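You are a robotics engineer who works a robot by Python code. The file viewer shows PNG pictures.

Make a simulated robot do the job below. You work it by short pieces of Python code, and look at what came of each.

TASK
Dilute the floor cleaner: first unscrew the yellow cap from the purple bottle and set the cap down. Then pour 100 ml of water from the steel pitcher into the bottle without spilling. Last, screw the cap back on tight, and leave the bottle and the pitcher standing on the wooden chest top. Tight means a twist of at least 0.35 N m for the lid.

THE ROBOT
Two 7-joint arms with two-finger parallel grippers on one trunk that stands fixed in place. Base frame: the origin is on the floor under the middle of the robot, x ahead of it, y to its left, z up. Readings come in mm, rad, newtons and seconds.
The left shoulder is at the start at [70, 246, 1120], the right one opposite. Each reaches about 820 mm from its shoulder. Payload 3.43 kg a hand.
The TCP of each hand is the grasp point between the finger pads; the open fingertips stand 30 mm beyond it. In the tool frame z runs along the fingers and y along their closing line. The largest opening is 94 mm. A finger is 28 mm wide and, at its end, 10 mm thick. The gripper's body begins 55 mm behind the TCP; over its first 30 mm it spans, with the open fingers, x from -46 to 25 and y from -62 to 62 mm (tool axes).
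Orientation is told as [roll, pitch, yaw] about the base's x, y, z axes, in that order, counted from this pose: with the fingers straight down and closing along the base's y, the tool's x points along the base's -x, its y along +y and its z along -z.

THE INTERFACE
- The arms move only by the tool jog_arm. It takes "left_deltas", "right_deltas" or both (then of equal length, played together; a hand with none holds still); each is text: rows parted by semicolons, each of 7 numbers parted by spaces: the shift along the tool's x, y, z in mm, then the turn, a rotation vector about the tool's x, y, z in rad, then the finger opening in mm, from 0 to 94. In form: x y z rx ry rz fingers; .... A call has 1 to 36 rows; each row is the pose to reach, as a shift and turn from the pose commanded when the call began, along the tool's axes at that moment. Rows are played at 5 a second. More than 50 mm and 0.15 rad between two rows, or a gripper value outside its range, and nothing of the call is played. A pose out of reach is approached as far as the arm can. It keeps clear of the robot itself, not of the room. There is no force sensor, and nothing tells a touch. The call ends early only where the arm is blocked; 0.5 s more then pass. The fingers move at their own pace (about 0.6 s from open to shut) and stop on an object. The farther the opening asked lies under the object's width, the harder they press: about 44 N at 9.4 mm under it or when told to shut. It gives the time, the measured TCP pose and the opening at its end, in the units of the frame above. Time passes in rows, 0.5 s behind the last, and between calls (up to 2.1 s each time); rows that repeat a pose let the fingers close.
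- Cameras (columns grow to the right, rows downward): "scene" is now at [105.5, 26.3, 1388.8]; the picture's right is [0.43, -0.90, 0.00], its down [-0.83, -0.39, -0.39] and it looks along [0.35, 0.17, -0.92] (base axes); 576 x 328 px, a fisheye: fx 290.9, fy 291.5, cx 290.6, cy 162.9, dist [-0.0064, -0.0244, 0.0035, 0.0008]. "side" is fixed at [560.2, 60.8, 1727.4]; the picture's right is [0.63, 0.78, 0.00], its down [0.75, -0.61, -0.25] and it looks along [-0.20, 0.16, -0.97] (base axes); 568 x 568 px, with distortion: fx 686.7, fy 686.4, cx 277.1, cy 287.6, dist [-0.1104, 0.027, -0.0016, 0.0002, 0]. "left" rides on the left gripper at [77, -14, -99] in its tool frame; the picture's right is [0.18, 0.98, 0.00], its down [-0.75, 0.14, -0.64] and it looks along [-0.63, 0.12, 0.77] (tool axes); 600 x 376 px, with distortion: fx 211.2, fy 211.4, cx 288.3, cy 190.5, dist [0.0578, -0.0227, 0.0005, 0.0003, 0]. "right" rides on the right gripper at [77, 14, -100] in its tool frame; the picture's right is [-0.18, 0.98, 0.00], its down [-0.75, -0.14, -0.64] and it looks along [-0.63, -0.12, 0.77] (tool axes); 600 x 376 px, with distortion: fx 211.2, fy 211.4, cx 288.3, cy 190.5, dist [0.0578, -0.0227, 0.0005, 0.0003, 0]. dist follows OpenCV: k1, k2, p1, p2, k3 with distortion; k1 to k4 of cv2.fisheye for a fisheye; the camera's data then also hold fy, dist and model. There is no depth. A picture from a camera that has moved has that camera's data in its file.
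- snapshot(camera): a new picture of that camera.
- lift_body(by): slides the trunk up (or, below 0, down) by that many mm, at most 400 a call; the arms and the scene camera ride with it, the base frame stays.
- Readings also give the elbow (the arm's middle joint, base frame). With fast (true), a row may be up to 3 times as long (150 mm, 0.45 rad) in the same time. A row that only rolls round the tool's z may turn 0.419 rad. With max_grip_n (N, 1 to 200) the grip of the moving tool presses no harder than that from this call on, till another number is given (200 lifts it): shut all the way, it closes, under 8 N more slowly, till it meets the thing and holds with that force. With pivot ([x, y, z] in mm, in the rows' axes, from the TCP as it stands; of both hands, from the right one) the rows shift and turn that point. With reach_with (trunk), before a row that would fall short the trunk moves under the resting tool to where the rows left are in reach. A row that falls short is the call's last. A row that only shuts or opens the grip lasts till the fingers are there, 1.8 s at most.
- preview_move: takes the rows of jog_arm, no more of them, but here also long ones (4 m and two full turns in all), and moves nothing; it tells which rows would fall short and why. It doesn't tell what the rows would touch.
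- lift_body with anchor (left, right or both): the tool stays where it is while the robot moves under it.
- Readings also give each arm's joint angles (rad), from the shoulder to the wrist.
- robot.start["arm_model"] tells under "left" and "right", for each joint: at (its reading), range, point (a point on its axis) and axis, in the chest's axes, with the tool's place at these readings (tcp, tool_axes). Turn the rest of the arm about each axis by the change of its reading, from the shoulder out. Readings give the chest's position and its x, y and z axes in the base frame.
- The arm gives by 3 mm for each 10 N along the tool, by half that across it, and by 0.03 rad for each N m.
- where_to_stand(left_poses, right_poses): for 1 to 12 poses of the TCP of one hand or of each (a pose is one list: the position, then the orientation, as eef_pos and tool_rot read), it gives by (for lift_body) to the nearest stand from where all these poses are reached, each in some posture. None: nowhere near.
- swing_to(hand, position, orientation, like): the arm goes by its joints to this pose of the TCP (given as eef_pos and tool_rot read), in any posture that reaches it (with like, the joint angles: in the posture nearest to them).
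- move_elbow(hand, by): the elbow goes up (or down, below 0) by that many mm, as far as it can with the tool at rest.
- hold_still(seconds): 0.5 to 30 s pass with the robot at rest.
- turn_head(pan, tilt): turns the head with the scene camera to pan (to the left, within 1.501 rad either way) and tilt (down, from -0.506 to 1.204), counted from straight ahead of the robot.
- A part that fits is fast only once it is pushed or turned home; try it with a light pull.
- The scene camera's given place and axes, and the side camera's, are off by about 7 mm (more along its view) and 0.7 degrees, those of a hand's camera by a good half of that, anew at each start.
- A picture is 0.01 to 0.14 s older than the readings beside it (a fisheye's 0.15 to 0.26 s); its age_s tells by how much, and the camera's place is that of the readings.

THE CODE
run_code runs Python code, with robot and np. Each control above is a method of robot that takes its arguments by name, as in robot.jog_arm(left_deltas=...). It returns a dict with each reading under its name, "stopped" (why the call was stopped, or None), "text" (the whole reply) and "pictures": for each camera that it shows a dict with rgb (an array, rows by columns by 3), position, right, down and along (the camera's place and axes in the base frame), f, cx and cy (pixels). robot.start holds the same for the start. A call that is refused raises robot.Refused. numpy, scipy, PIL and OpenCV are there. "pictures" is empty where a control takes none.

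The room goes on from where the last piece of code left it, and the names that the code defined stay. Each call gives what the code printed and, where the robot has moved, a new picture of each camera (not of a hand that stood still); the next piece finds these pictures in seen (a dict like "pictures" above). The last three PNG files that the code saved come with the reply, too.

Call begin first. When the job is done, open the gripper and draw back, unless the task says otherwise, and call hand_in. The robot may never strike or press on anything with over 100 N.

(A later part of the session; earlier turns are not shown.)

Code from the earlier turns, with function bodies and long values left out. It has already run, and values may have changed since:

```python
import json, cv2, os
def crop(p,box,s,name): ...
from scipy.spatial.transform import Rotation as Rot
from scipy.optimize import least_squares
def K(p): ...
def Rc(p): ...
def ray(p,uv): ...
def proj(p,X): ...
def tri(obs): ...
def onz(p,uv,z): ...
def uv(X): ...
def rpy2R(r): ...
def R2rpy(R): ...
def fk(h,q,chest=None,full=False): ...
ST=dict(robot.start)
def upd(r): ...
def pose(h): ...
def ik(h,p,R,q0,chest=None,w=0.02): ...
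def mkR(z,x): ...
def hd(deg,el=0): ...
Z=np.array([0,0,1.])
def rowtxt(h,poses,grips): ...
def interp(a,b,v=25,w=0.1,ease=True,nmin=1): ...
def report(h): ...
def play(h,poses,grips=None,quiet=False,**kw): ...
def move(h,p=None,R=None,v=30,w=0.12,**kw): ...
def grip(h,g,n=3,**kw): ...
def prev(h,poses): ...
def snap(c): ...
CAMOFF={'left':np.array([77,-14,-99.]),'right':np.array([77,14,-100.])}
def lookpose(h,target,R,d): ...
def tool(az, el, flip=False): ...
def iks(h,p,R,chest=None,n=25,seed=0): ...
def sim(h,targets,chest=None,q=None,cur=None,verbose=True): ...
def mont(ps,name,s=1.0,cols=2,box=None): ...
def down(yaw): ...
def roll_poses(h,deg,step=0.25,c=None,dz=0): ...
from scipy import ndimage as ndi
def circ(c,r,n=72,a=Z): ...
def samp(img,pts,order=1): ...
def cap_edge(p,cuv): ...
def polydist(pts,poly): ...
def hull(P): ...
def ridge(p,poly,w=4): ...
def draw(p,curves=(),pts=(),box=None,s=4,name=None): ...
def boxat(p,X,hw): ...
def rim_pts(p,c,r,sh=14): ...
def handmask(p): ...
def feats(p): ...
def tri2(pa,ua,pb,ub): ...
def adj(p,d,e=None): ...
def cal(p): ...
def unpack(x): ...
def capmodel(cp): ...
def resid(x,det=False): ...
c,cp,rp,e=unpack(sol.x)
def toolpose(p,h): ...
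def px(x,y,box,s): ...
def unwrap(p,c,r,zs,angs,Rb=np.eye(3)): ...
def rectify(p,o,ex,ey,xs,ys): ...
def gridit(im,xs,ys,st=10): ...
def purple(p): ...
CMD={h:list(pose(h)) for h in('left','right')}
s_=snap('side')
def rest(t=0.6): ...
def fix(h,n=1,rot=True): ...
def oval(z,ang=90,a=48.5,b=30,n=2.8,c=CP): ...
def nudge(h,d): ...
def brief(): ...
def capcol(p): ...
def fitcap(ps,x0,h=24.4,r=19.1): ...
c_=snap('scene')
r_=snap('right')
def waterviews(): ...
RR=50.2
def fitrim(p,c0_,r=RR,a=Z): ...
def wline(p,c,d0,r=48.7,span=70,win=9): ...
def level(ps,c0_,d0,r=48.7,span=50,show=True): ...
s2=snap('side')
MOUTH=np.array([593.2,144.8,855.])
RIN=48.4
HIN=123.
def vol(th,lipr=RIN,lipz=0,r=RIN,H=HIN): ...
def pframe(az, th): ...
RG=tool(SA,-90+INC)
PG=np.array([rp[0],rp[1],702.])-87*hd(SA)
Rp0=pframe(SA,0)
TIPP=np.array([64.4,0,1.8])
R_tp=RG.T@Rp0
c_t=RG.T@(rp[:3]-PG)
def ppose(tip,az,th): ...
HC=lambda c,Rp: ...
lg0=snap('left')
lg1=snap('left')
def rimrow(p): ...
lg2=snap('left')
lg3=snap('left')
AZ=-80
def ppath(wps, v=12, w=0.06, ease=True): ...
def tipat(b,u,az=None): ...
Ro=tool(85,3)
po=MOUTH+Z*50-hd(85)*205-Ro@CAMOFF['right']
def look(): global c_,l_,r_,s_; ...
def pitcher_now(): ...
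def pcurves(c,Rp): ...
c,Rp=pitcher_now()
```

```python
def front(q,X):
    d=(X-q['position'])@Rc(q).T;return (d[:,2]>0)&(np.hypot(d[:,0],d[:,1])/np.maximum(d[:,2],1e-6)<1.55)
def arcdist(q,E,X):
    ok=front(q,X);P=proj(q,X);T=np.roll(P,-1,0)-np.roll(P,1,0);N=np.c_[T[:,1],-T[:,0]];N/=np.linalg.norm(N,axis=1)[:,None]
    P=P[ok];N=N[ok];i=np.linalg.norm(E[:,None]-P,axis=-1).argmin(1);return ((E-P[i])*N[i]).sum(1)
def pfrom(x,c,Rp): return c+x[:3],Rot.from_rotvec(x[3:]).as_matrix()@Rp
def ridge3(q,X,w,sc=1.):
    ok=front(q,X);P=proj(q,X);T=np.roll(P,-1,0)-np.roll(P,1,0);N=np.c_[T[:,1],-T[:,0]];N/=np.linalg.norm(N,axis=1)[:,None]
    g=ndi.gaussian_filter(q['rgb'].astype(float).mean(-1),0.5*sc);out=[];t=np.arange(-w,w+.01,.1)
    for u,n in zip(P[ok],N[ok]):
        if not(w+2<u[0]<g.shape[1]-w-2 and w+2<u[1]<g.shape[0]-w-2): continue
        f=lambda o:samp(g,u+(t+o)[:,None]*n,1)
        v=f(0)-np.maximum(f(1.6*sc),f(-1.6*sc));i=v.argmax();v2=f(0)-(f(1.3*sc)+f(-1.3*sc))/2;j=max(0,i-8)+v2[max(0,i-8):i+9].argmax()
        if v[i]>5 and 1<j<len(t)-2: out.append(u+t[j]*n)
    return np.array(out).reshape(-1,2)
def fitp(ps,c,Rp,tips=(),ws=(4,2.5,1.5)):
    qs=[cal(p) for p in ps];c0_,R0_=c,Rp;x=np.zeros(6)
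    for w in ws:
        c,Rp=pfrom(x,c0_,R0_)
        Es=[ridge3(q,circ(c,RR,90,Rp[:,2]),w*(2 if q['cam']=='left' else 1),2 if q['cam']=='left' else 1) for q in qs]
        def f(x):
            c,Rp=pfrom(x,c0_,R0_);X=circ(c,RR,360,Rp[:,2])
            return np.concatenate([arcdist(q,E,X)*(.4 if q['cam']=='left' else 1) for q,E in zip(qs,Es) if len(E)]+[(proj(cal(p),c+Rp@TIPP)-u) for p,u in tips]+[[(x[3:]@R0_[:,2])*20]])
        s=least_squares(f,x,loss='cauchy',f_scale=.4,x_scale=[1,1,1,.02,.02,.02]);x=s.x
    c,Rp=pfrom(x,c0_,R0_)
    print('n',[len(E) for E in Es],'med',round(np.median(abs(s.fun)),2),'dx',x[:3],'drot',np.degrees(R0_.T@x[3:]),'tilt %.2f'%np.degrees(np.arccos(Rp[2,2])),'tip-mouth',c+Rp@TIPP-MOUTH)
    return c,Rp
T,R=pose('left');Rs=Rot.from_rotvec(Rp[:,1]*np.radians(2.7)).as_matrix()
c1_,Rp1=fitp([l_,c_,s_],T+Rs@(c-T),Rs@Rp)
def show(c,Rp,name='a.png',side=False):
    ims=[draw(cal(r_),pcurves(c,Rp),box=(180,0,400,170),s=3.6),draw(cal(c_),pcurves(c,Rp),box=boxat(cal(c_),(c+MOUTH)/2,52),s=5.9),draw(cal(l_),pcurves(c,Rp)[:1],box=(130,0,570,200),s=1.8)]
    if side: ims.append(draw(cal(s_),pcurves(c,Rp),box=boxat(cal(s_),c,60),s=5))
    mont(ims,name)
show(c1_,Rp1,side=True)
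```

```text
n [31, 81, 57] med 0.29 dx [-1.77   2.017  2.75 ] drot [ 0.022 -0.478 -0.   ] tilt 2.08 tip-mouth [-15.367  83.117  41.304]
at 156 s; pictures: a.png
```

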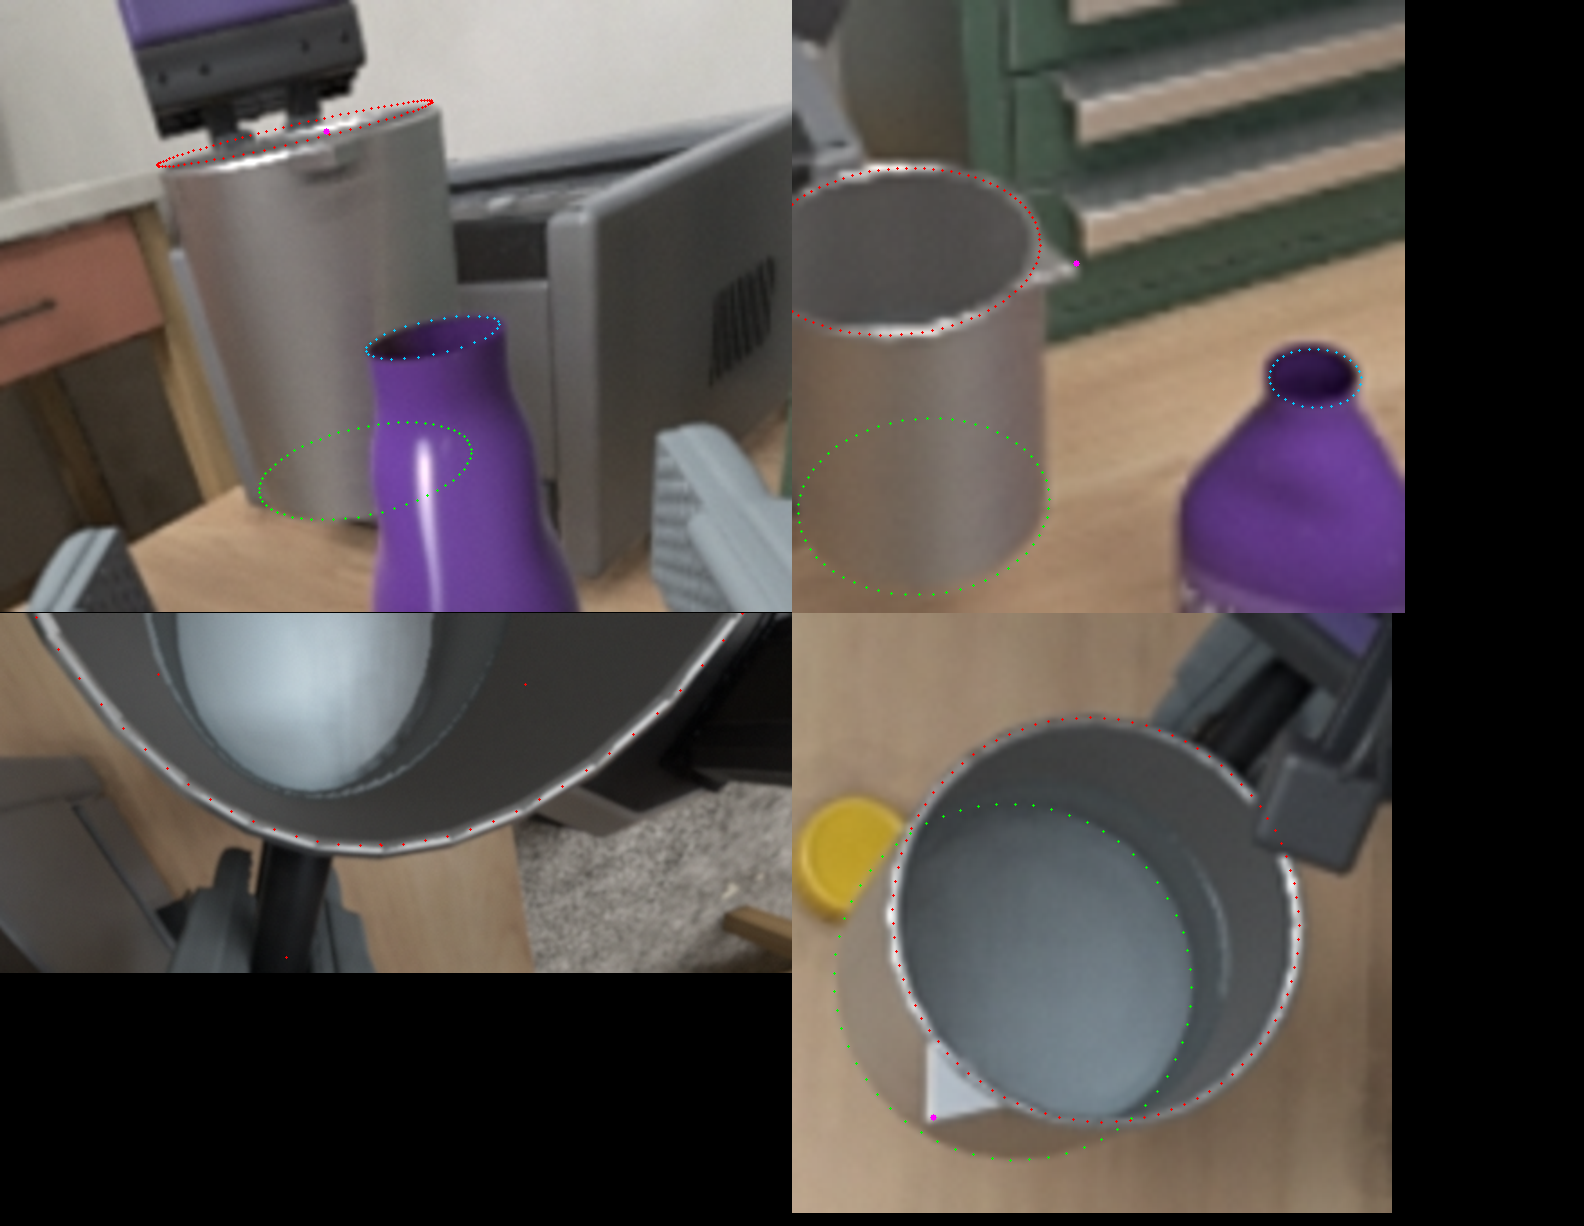

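```python
bs=[int(b) for b in boxat(cal(s_),c1_,60)];bc=[int(b) for b in boxat(cal(c_),(c1_+MOUTH)/2,52)]
tp=tri([(cal(s_),px(928-792,1120-613,bs,5)),(cal(c_),px(1080-792,269,bc,5.9))]);print(tp,Rp1.T@(tp[0]-c1_))
TIPP=np.array([65.3,0,-1.0])
def sethold(c,Rp):
    global R_tp,c_t
    T,R=pose('left');R_tp=R.T@Rp;c_t=R.T@(c-T)
sethold(c1_,Rp1)
def pstate():
    T,R=CMD['left'];Rp=R@R_tp;c=T+R@c_t;tip=c+Rp@TIPP
    return tip,np.degrees(np.arctan2(-Rp[0,1],Rp[1,1])),np.degrees(np.arctan2(-Rp[2,0],Rp[2,2]))
print(pstate())
P=ppath([pstate(),(tipat(50,38),AZ,20),(tipat(18,24),AZ,35)],v=10,w=0.04)
prev('left',P);play('left',P);rest(1.5);look();print(rimrow(l_))
c,Rp=pitcher_now();c1_,Rp1=fitp([l_,c_,r_],c,Rp);show(c1_,Rp1,side=True)
```

```text
(array([577.465, 226.57 , 894.544]), [array([-0.1,  0.1]), array([-0.1, -0. ])]) [65.723 -0.607  0.089]
(array([577.17 , 227.78 , 893.282]), np.float64(-80.00095676363449), np.float64(2.222122517685084))
every row is in reach
left t 161.6 pos [565.4 308.  927.9] rpy [0.001, -0.36, 1.749] open 17.8 err [-0.2 -1.4 -0.5] [-0.003  0.     0.004] q [2.59, -0.099, -0.113, 1.278, 0.276, -1.642, 2.241] elb [248.1, 219.7, 1159.4] chest z 929.8
[ 62.  107.1 131.2 110.   49.5]
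n [29, 54, 32] med 0.22 dx [ 1.28   3.037 -1.985] drot [-0.396 -0.275  0.   ] tilt 34.57 tip-mouth [-1.59  19.343 22.092]
at 163 s; pictures: scene, left, side, a.png
```

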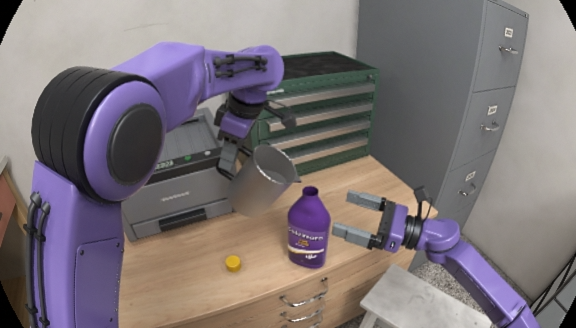

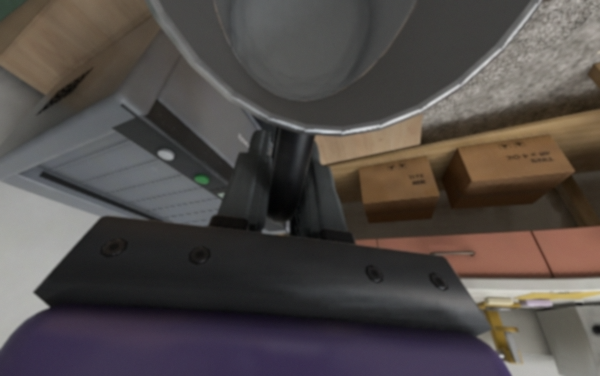

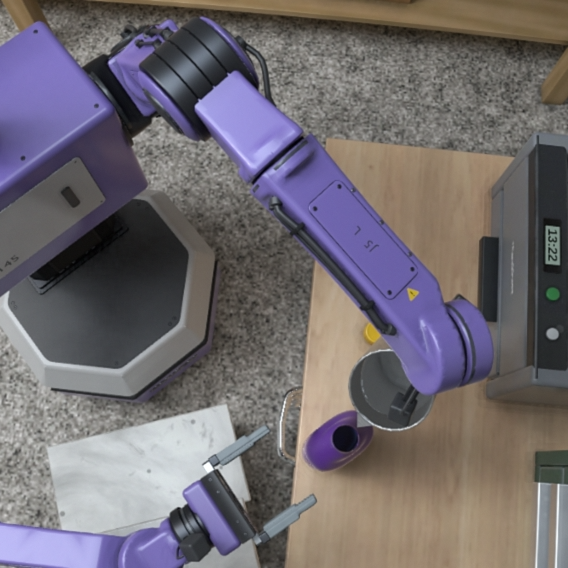

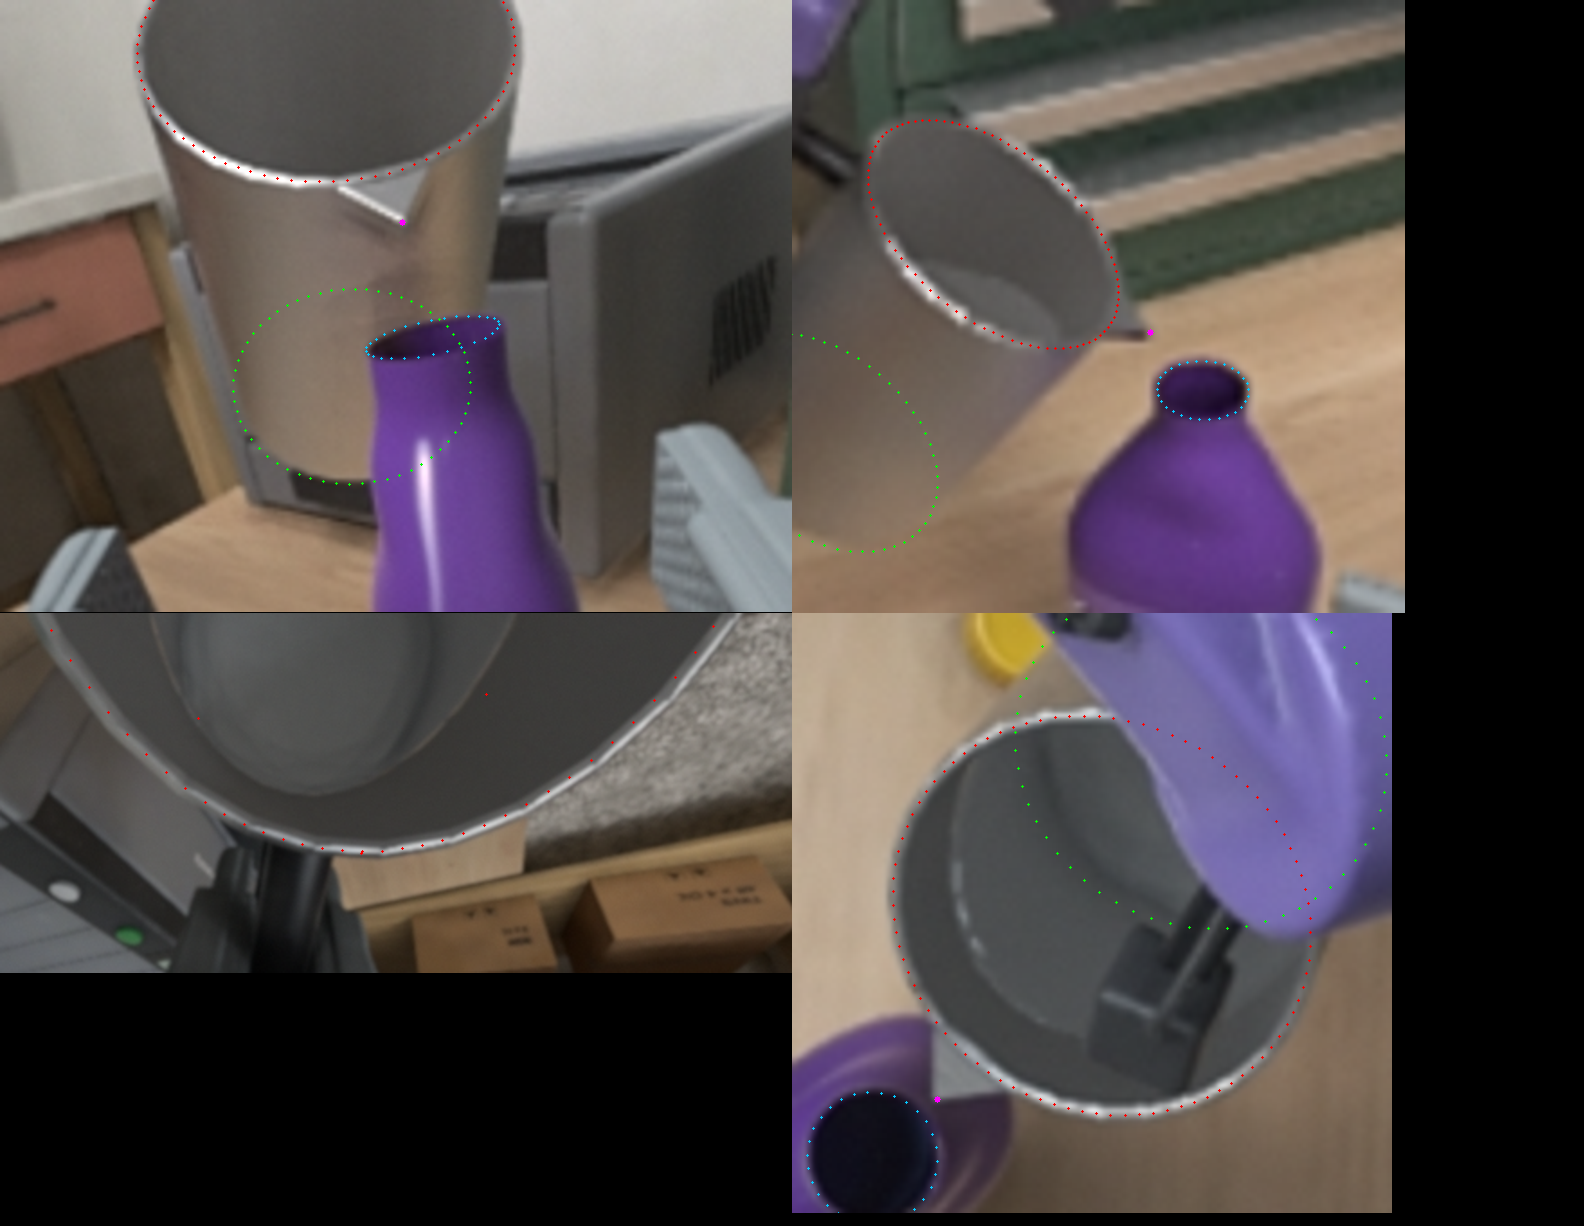

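```python
OFF=np.array([-1.,-1.,1.5])
P=ppath([pstate(),(tipat(1,10)+OFF,AZ,42)],v=4,w=0.02);play('left',P);rest(1.5);look();print(rimrow(l_))
c,Rp=pitcher_now();c1_,Rp1=fitp([l_,c_,r_],c,Rp);show(c1_,Rp1,side=True)
```

```text
left t 165.4 pos [569.1 283.6 934. ] rpy [0.0, -0.483, 1.746] open 17.8 err [ 0.3 -1.   0.4] [-0.002 -0.001  0.   ] q [2.557, -0.202, -0.115, 1.23, 0.283, -1.719, 2.323] elb [252.1, 191.7, 1149.4] chest z 929.9
[ 61.7 107.2 131.1 110.1  49.8]
n [31, 52, 28] med 0.29 dx [-0.078  2.442 -1.312] drot [-0.603  0.528  0.   ] tilt 42.43 tip-mouth [-1.09   1.508 10.561]
at 167 s; pictures: scene, left, side, a.png
```

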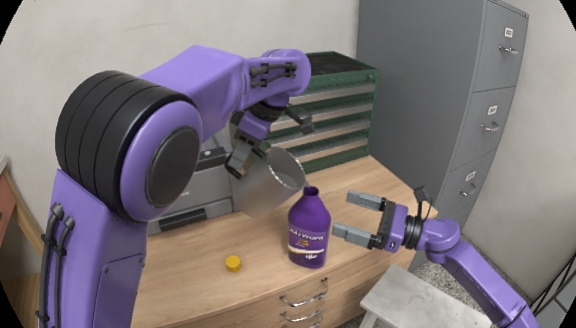

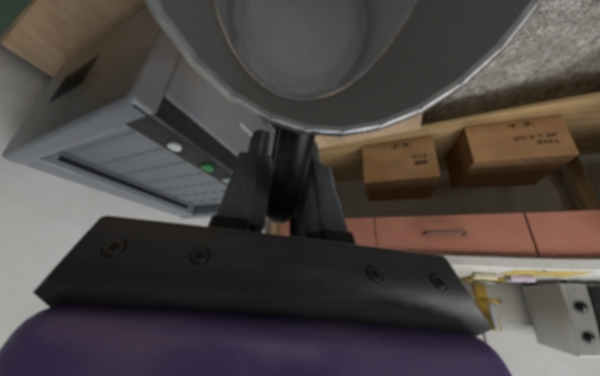

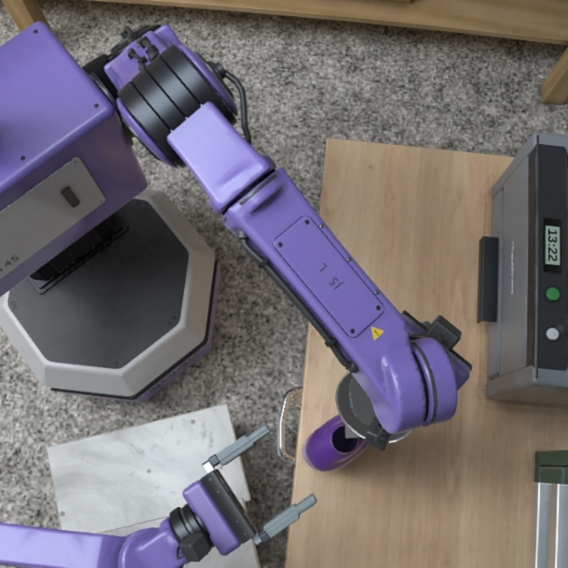

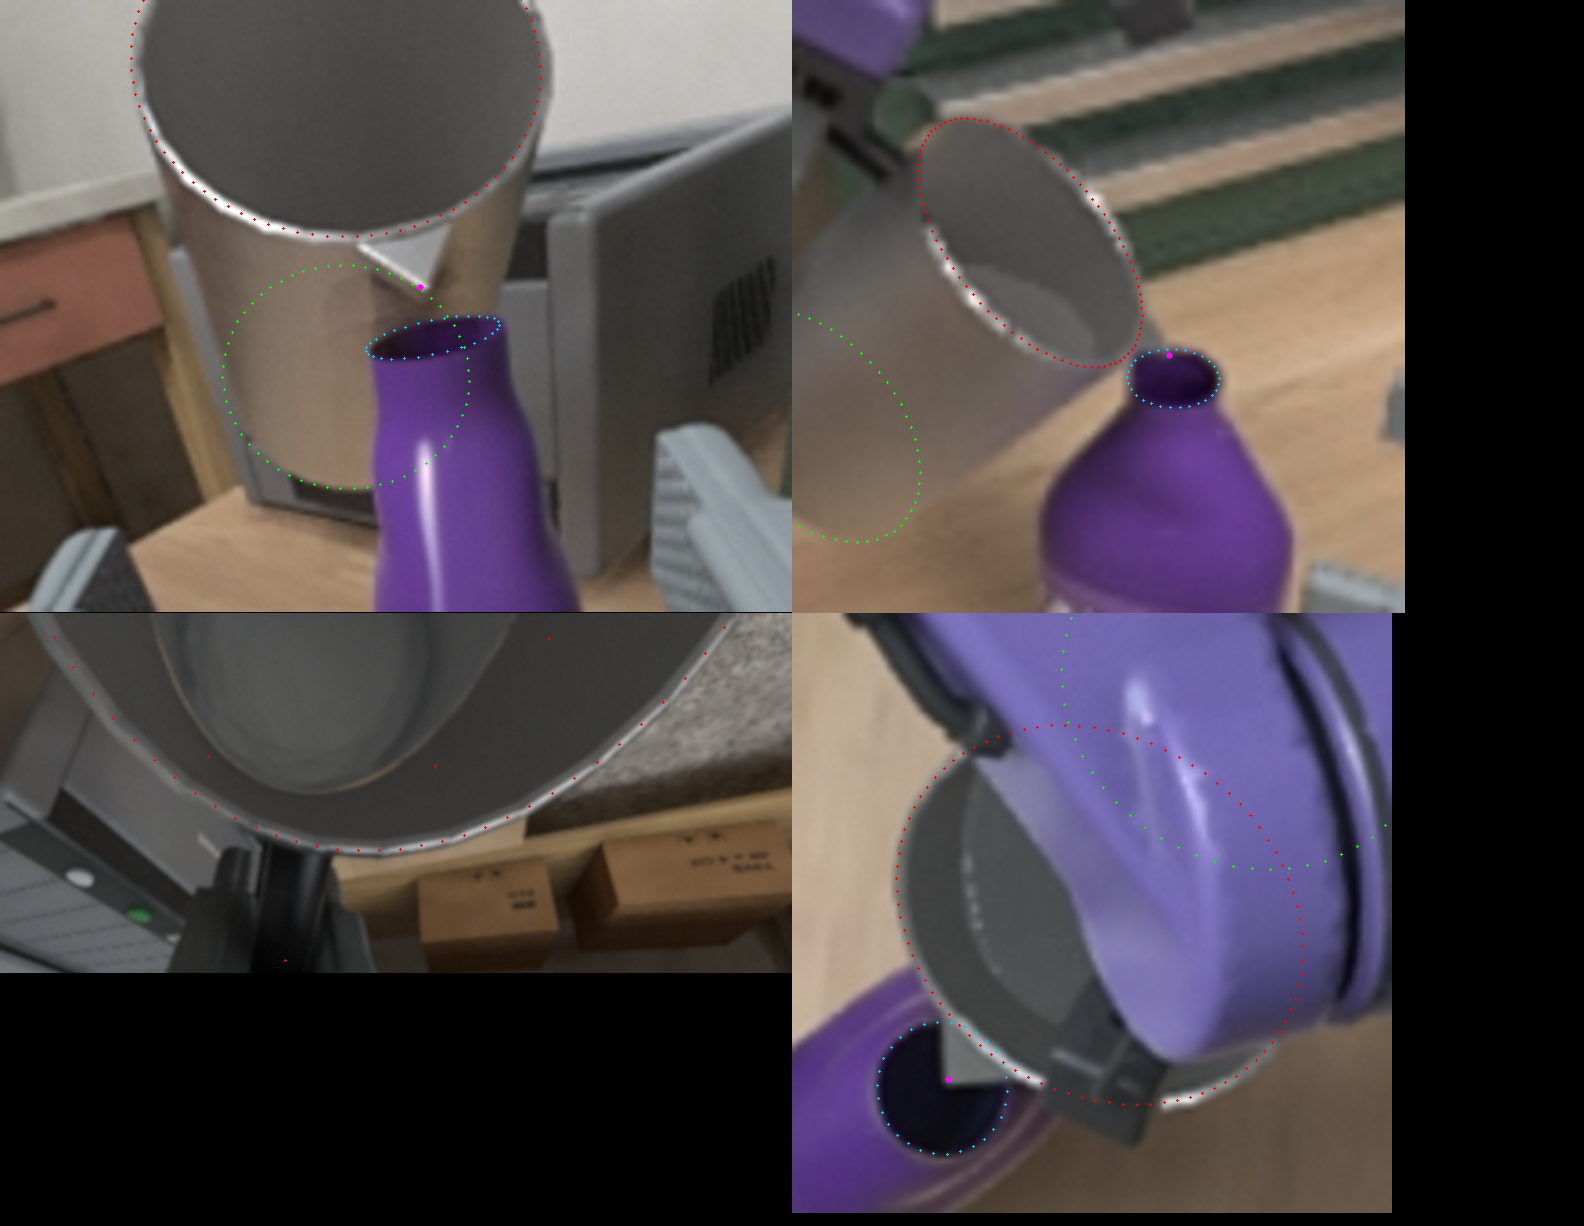

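```python
Ro=tool(85,0);po=MOUTH+Z*92-hd(85)*195-Ro@CAMOFF['right'];print(po)
move('right',po,Ro,v=12);rest()
OFF=np.array([-0.5,-1.,1.5])
LOG=[]
def tiltto(th,b=1,u=8.5,w=0.008,wait=1.0):
    P=ppath([pstate(),(tipat(b,u)+OFF,AZ,th)],v=3,w=w);play('left',P,quiet=True);r1=snap('right');rest(wait);r2=snap('right')
    c,Rp=pitcher_now();t=np.degrees(np.arctan2(-Rp[2,0],Rp[2,2]));print('cmd',th,'meas %.2f'%t,'tip',c+Rp@TIPP-MOUTH,'t',ST['time']);LOG.append((th,t,r1,r2));return r2
ims=[tiltto(th) for th in (44,46,47,48)]
mont(ims,'a.png',5,box=(225,30,365,160))
```

```text
[570.973  51.382 870.   ]
right t 168.5 pos [570.8  51.  870.4] rpy [1.585, 1.566, -0.079] open 93.7 err [-0.2 -0.4  0.4] [-0.    -0.005 -0.006] q [1.189, 0.555, 1.922, 1.501, 2.466, 0.717, -1.567] elb [314.0, -374.6, 843.1] chest z 931.7
cmd 44 meas 44.02 tip [ 0.193  1.741 10.809] t 172.2
cmd 46 meas 45.91 tip [-0.833 -0.53  11.76 ] t 175.2
cmd 47 meas 46.94 tip [-1.093  0.836 11.401] t 177.6
cmd 48 meas 47.80 tip [-0.957 -1.224 11.98 ] t 179.9
at 180 s; pictures: scene, right, left, side, a.png
```

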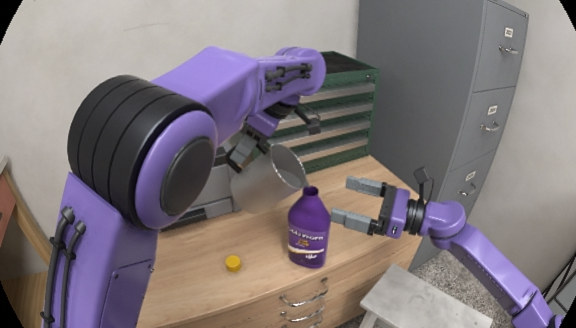

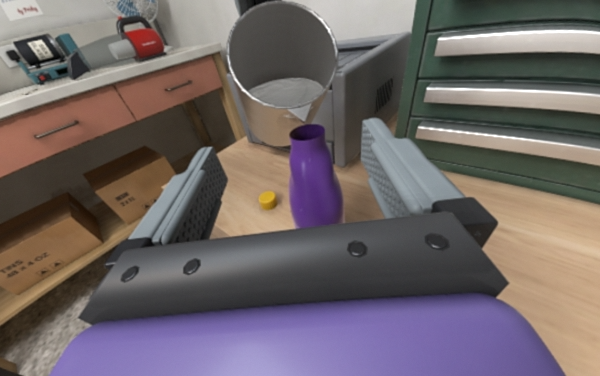

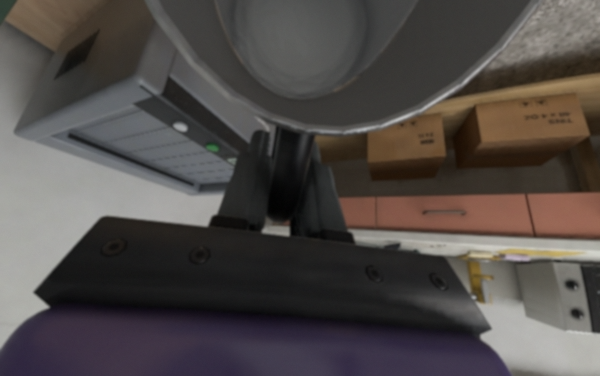

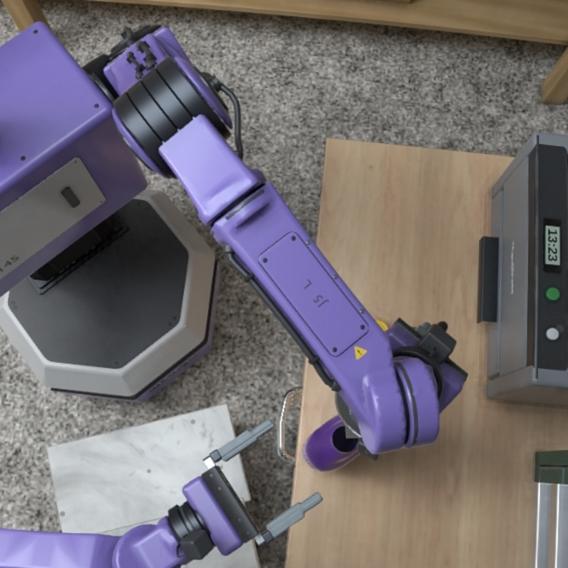

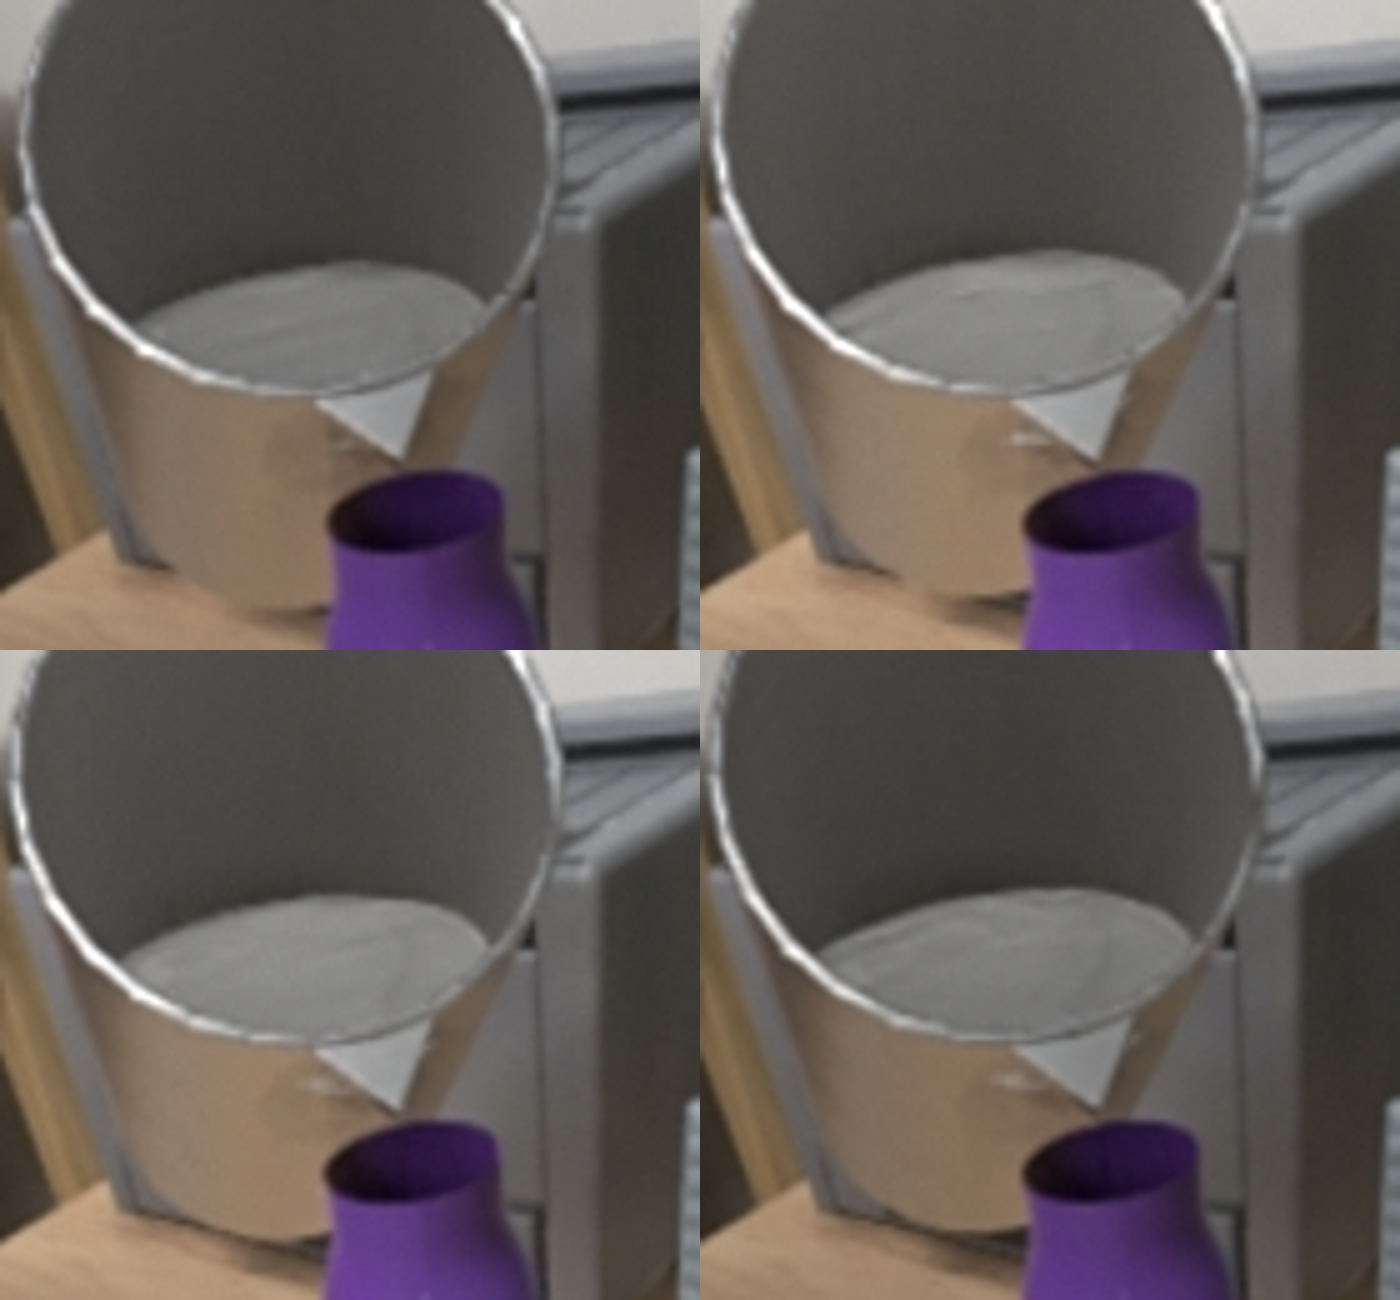

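```python
ims=[tiltto(th,b=0,u=6.5) for th in (50,51,52,53)]
mont(ims,'a.png',5,box=(225,30,365,160))
c_=snap('scene');crop(c_,(260,135,340,215),8,'b.png')
```

```text
cmd 50 meas 49.52 tip [ 0.742 -2.827 11.386] t 182.8
cmd 51 meas 50.83 tip [ 0.503 -1.685  9.285] t 185.0
cmd 52 meas 51.64 tip [-0.076 -1.82   9.98 ] t 187.2
cmd 53 meas 52.55 tip [-1.084 -2.526 10.63 ] t 189.8
at 191 s; pictures: scene, left, side, a.png, b.png
```

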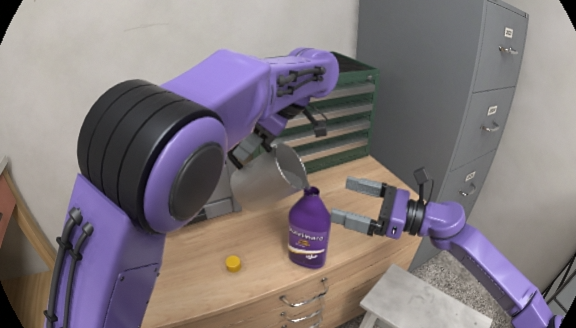

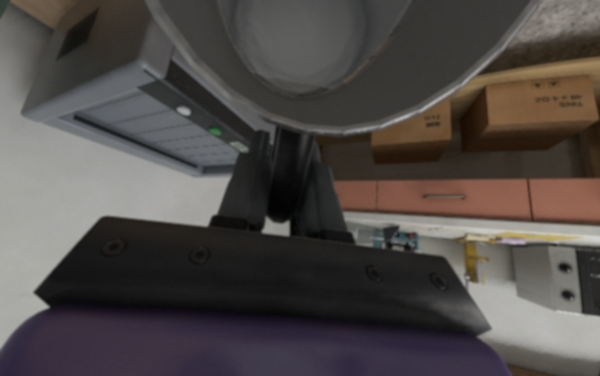

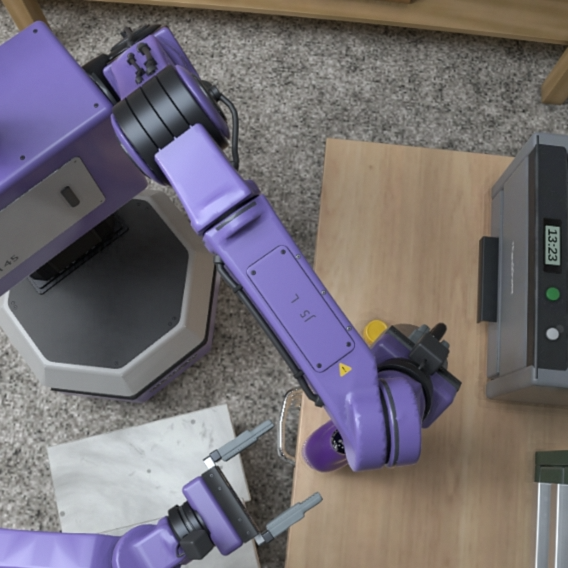

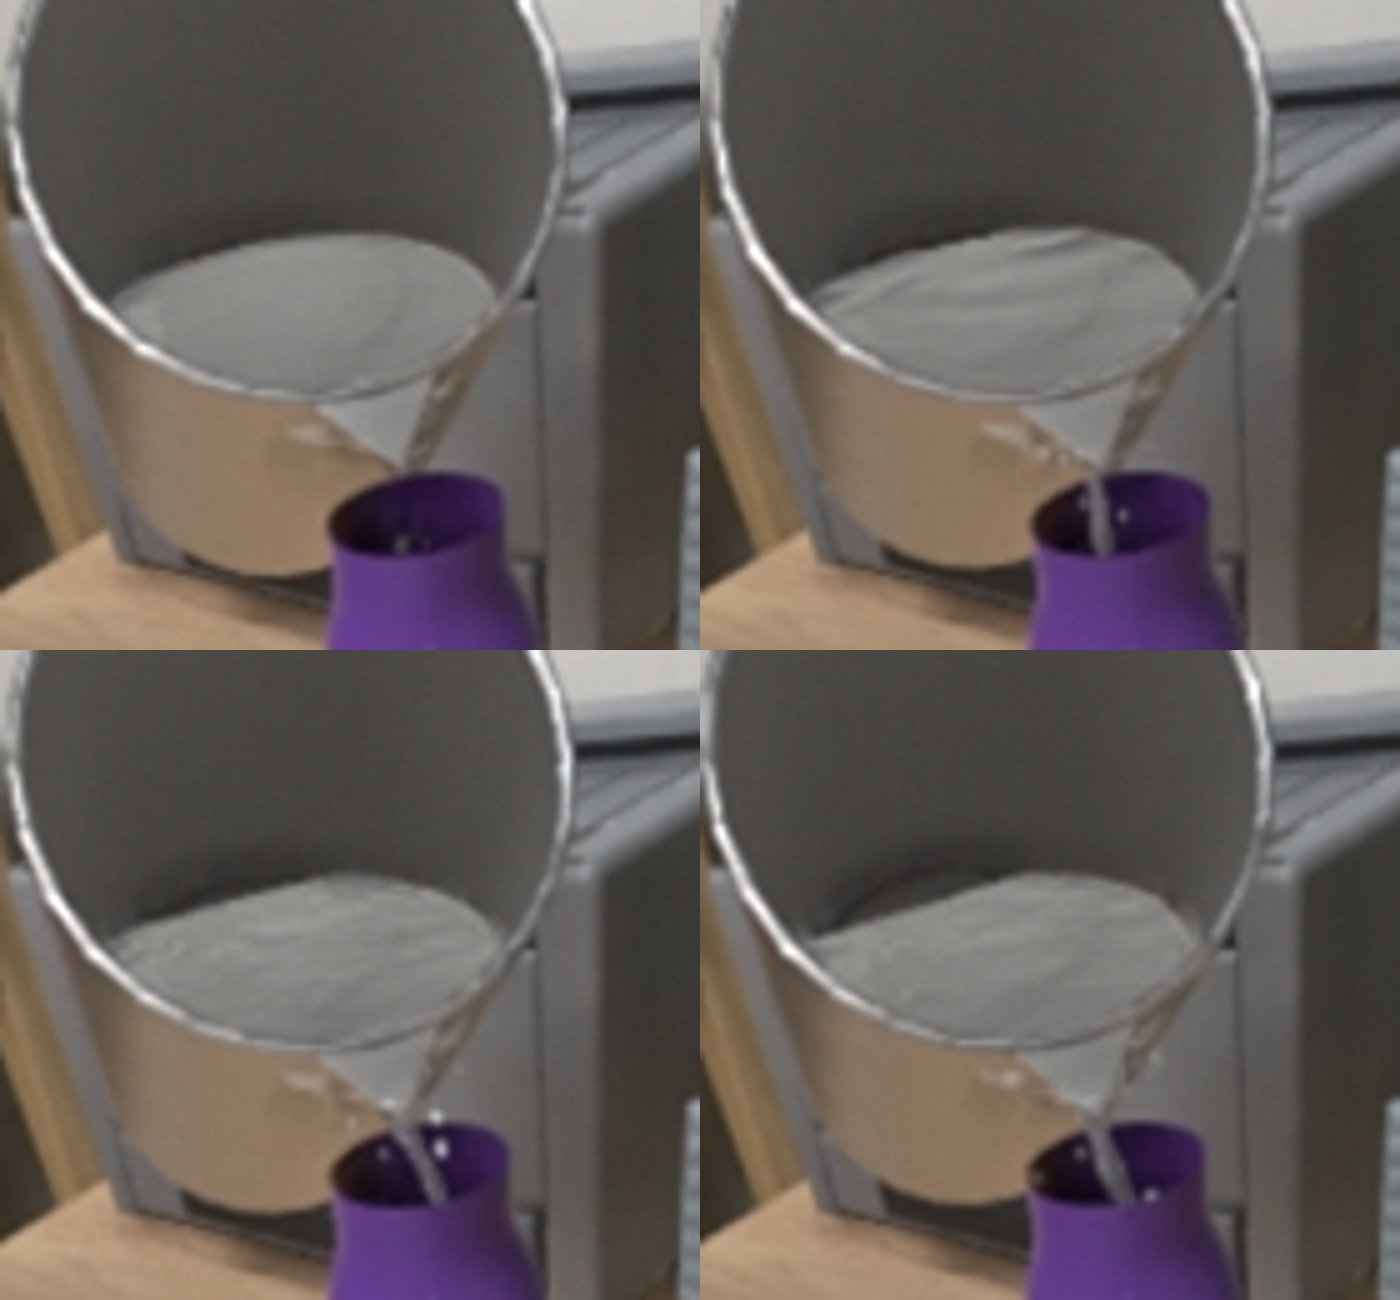

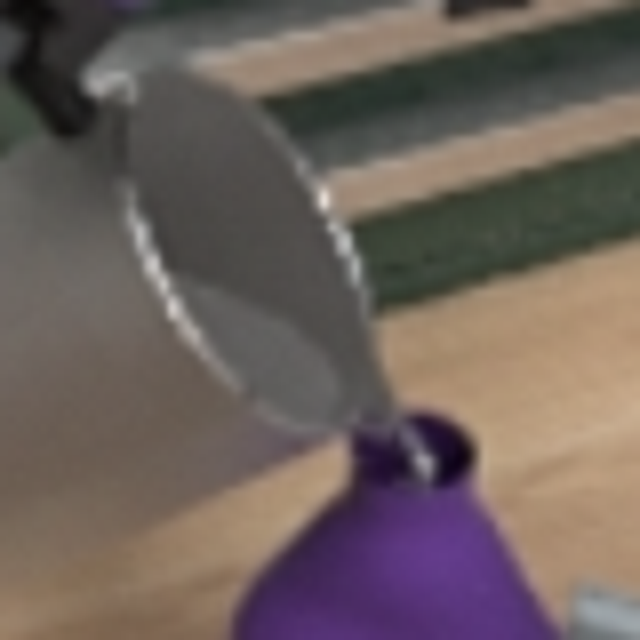

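```python
ims=[]
for i in range(3):
    ims.append(snap('right'));rest(2)
report('left');reqA=snap('right');ims.append(reqA);lA=snap('left');cA=snap('scene');pA=pitcher_now()
b47=tiltto(47,b=0,u=7.5,w=0.03,wait=3);ims+=[b47,LOG[2][3]];p47=pitcher_now()
mont(ims,'a.png',4,box=(225,30,365,160),cols=3)
```

```text
left t 199.2 pos [571.2 267.6 957.6] rpy [-0.001, -0.673, 1.746] open 17.8 err [-0.9 -0.8  1.6] [-0.004 -0.002 -0.   ] q [2.515, -0.251, -0.061, 1.133, 0.202, -1.901, 2.477] elb [259.2, 176.2, 1139.0] chest z 930.7
cmd 47 meas 47.00 tip [-0.314 -1.186 10.064] t 204.6
at 205 s; pictures: scene, left, side, a.png
```

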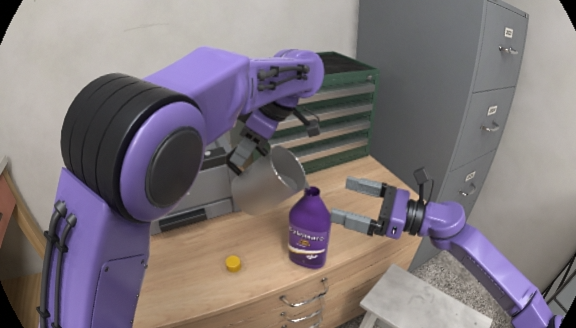

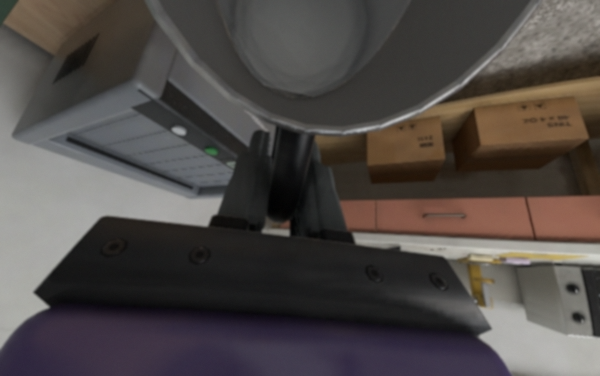

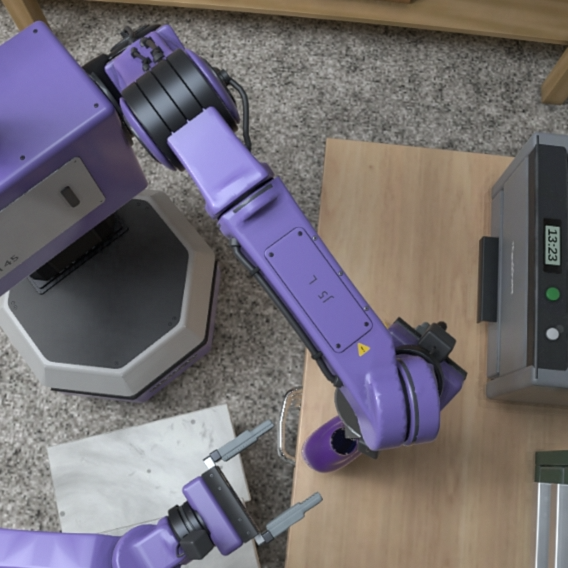

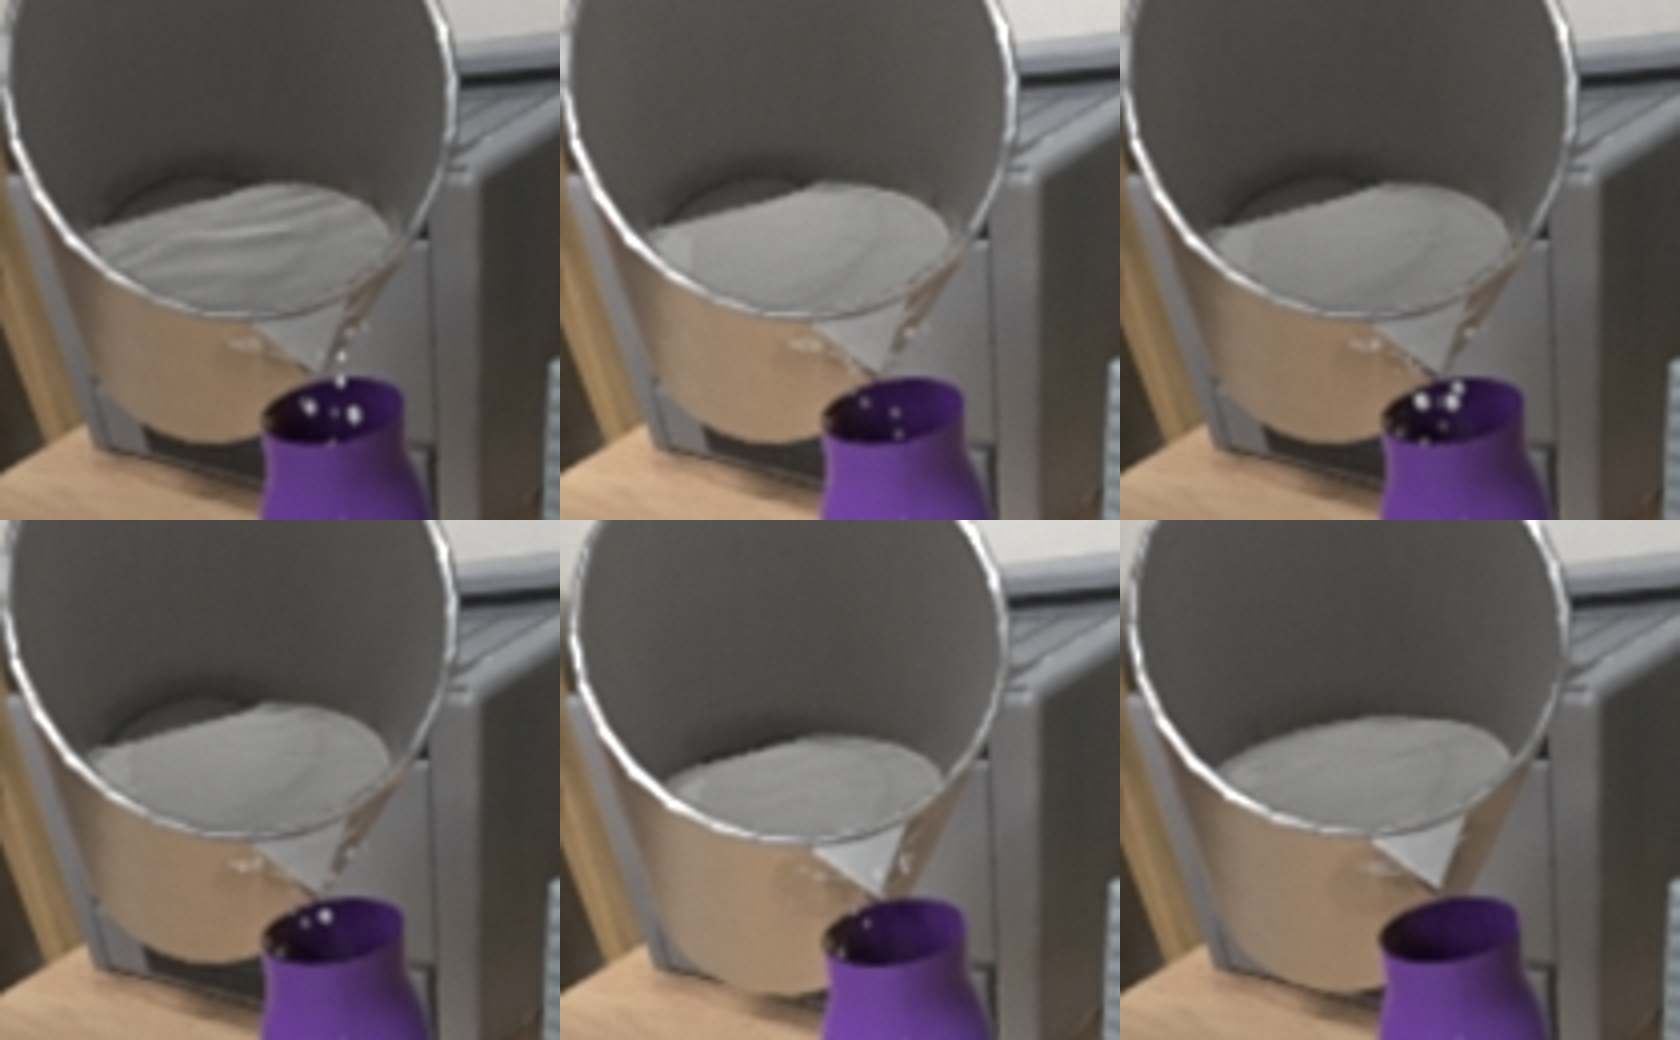

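```python
look()
mont([draw(s2,box=(285,385,405,505),s=5),draw(s_,box=(285,385,405,505),s=5),draw(LOG[2][3],box=(250,95,380,235),s=4.5),draw(r_,box=(250,95,380,235),s=4.5)],'a.png')
def shift(a,b,box):
    g=lambda p:p['rgb'][box[1]:box[3],box[0]:box[2]].astype(np.float32).mean(-1)
    W=np.eye(2,3,dtype=np.float32);cv2.findTransformECC(g(a),g(b),W,cv2.MOTION_TRANSLATION,(3,100,1e-6),None,3);return W[:,2]
for k in range(3,8): print(LOG[k][0],'bottle',shift(LOG[2][3],LOG[k][3],(282,142,338,185)),'bg',shift(LOG[2][3],LOG[k][3],(400,20,560,110)))
print('now bottle',shift(LOG[2][3],r_,(282,142,338,185)),'bg',shift(LOG[2][3],r_,(400,20,560,110)),'side',shift(s2,s_,(298,445,330,478)))
def waterfar(p,c,Rp,h0,H=HIN):
    # height of the water plane (relative to rim centre) from its far edge in the right picture
    q=cal(p);g=ndi.gaussian_filter(p['rgb'].astype(float).mean(-1),0.5)
    def edge(h,ph):
        out=[]
        for a in ph:
            x,y=RIN*np.cos(a),RIN*np.sin(a);z=(h-Rp[2,0]*x-Rp[2,1]*y)/Rp[2,2]
            if z<-H: z=-H;x=(h-Rp[2,1]*y-Rp[2,2]*z)/Rp[2,0]
            out.append(c+Rp@[x,y,z])
        return np.array(out)
    ph=np.radians(np.arange(115,215,5));hs=np.arange(h0-6,h0+6,.1)
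    Vv=np.array([samp(g,proj(q,edge(h,ph)),3) for h in hs]);gr=-np.gradient(ndi.gaussian_filter1d(Vv,3,axis=0),axis=0)
    hh=hs[gr.argmax(0)];h=np.median(hh);th=np.degrees(np.arccos(Rp[2,2]))
    return h,vol(th,0,h/Rp[2,2]),th,hh,edge(h,ph)
def posefor(p):
    T,R=toolpose(p,'left');return T+R@c_t,R@R_tp
def fitR(p,c,Rp):
    # rim fit in the right picture only, position free, orientation from the readings
    q=cal(p)
    for w in (4,2):
        E=ridge3(q,circ(c,RR,120,Rp[:,2]),w);s=least_squares(lambda x:arcdist(q,E,circ(x,RR,720,Rp[:,2])),c,loss='cauchy',f_scale=.4,diff_step=1e-4);c=s.x
    return c
def measure(p,vguess):
    c,Rp=posefor(p);c2=fitR(p,c,Rp);th=np.degrees(np.arccos(Rp[2,2]))
    from scipy.optimize import brentq
    h0=brentq(lambda h:vol(th,0,h/Rp[2,2])-vguess,-90,0)
    h,v,th,hh,E=waterfar(p,c2,Rp,h0);print(p['id'],'dc',np.round(c2-c,1),'tilt %.2f h %.2f V %.1f'%(th,h,v),'spread',np.round(np.percentile(hh,[10,90])-h,1))
    return draw(cal(p),[E,circ(c2,RR,90,Rp[:,2])],box=(225,0,365,140),s=3.5)
ims=[measure(LOG[k][3],425) for k in range(5)]+[measure(reqA,365),measure(b47,365),measure(r_,365)]
mont(ims,'b.png',cols=4)
```

```text
48 bottle [-0.247 -0.771] bg [-0.002 -0.072]
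50 bottle [ 0.162 -1.662] bg [0.013 0.039]
51 bottle [ 0.589 -1.307] bg [-0.015 -0.081]
52 bottle [ 0.72  -0.227] bg [ 0.028 -0.034]
53 bottle [ 0.393 -0.187] bg [ 0.054 -0.013]
now bottle [0.505 0.461] bg [-0.018 -0.02 ] side [-1.045  0.91 ]
64 dc [-0.3  1.  -2. ] tilt 44.02 h -46.57 V 428.6 spread [-0.6  1.3]
66 dc [-0.2  2.8 -2.7] tilt 45.91 h -45.50 V 423.9 spread [-0.3  1.3]
68 dc [ 0.4  1.6 -2.5] tilt 46.94 h -44.65 V 423.9 spread [-0.4  0.8]
70 dc [ 0.3  3.7 -2.8] tilt 47.80 h -43.98 V 423.4 spread [-0.7  0.6]
72 dc [-1.6  4.2 -3.3] tilt 49.52 h -42.71 V 421.0 spread [-0.8  0.6]
83 dc [ 0.3  3.4 -2.1] tilt 52.78 h -46.02 V 349.2 spread [-0.2  1.3]
87 dc [-0.7  3.3 -2.8] tilt 47.00 h -51.27 V 352.2 spread [-0.8  1.1]
89 dc [-0.7  3.3 -2.8] tilt 47.00 h -51.17 V 353.2 spread [-0.5  1.1]
at 205 s; pictures: a.png, b.png
```

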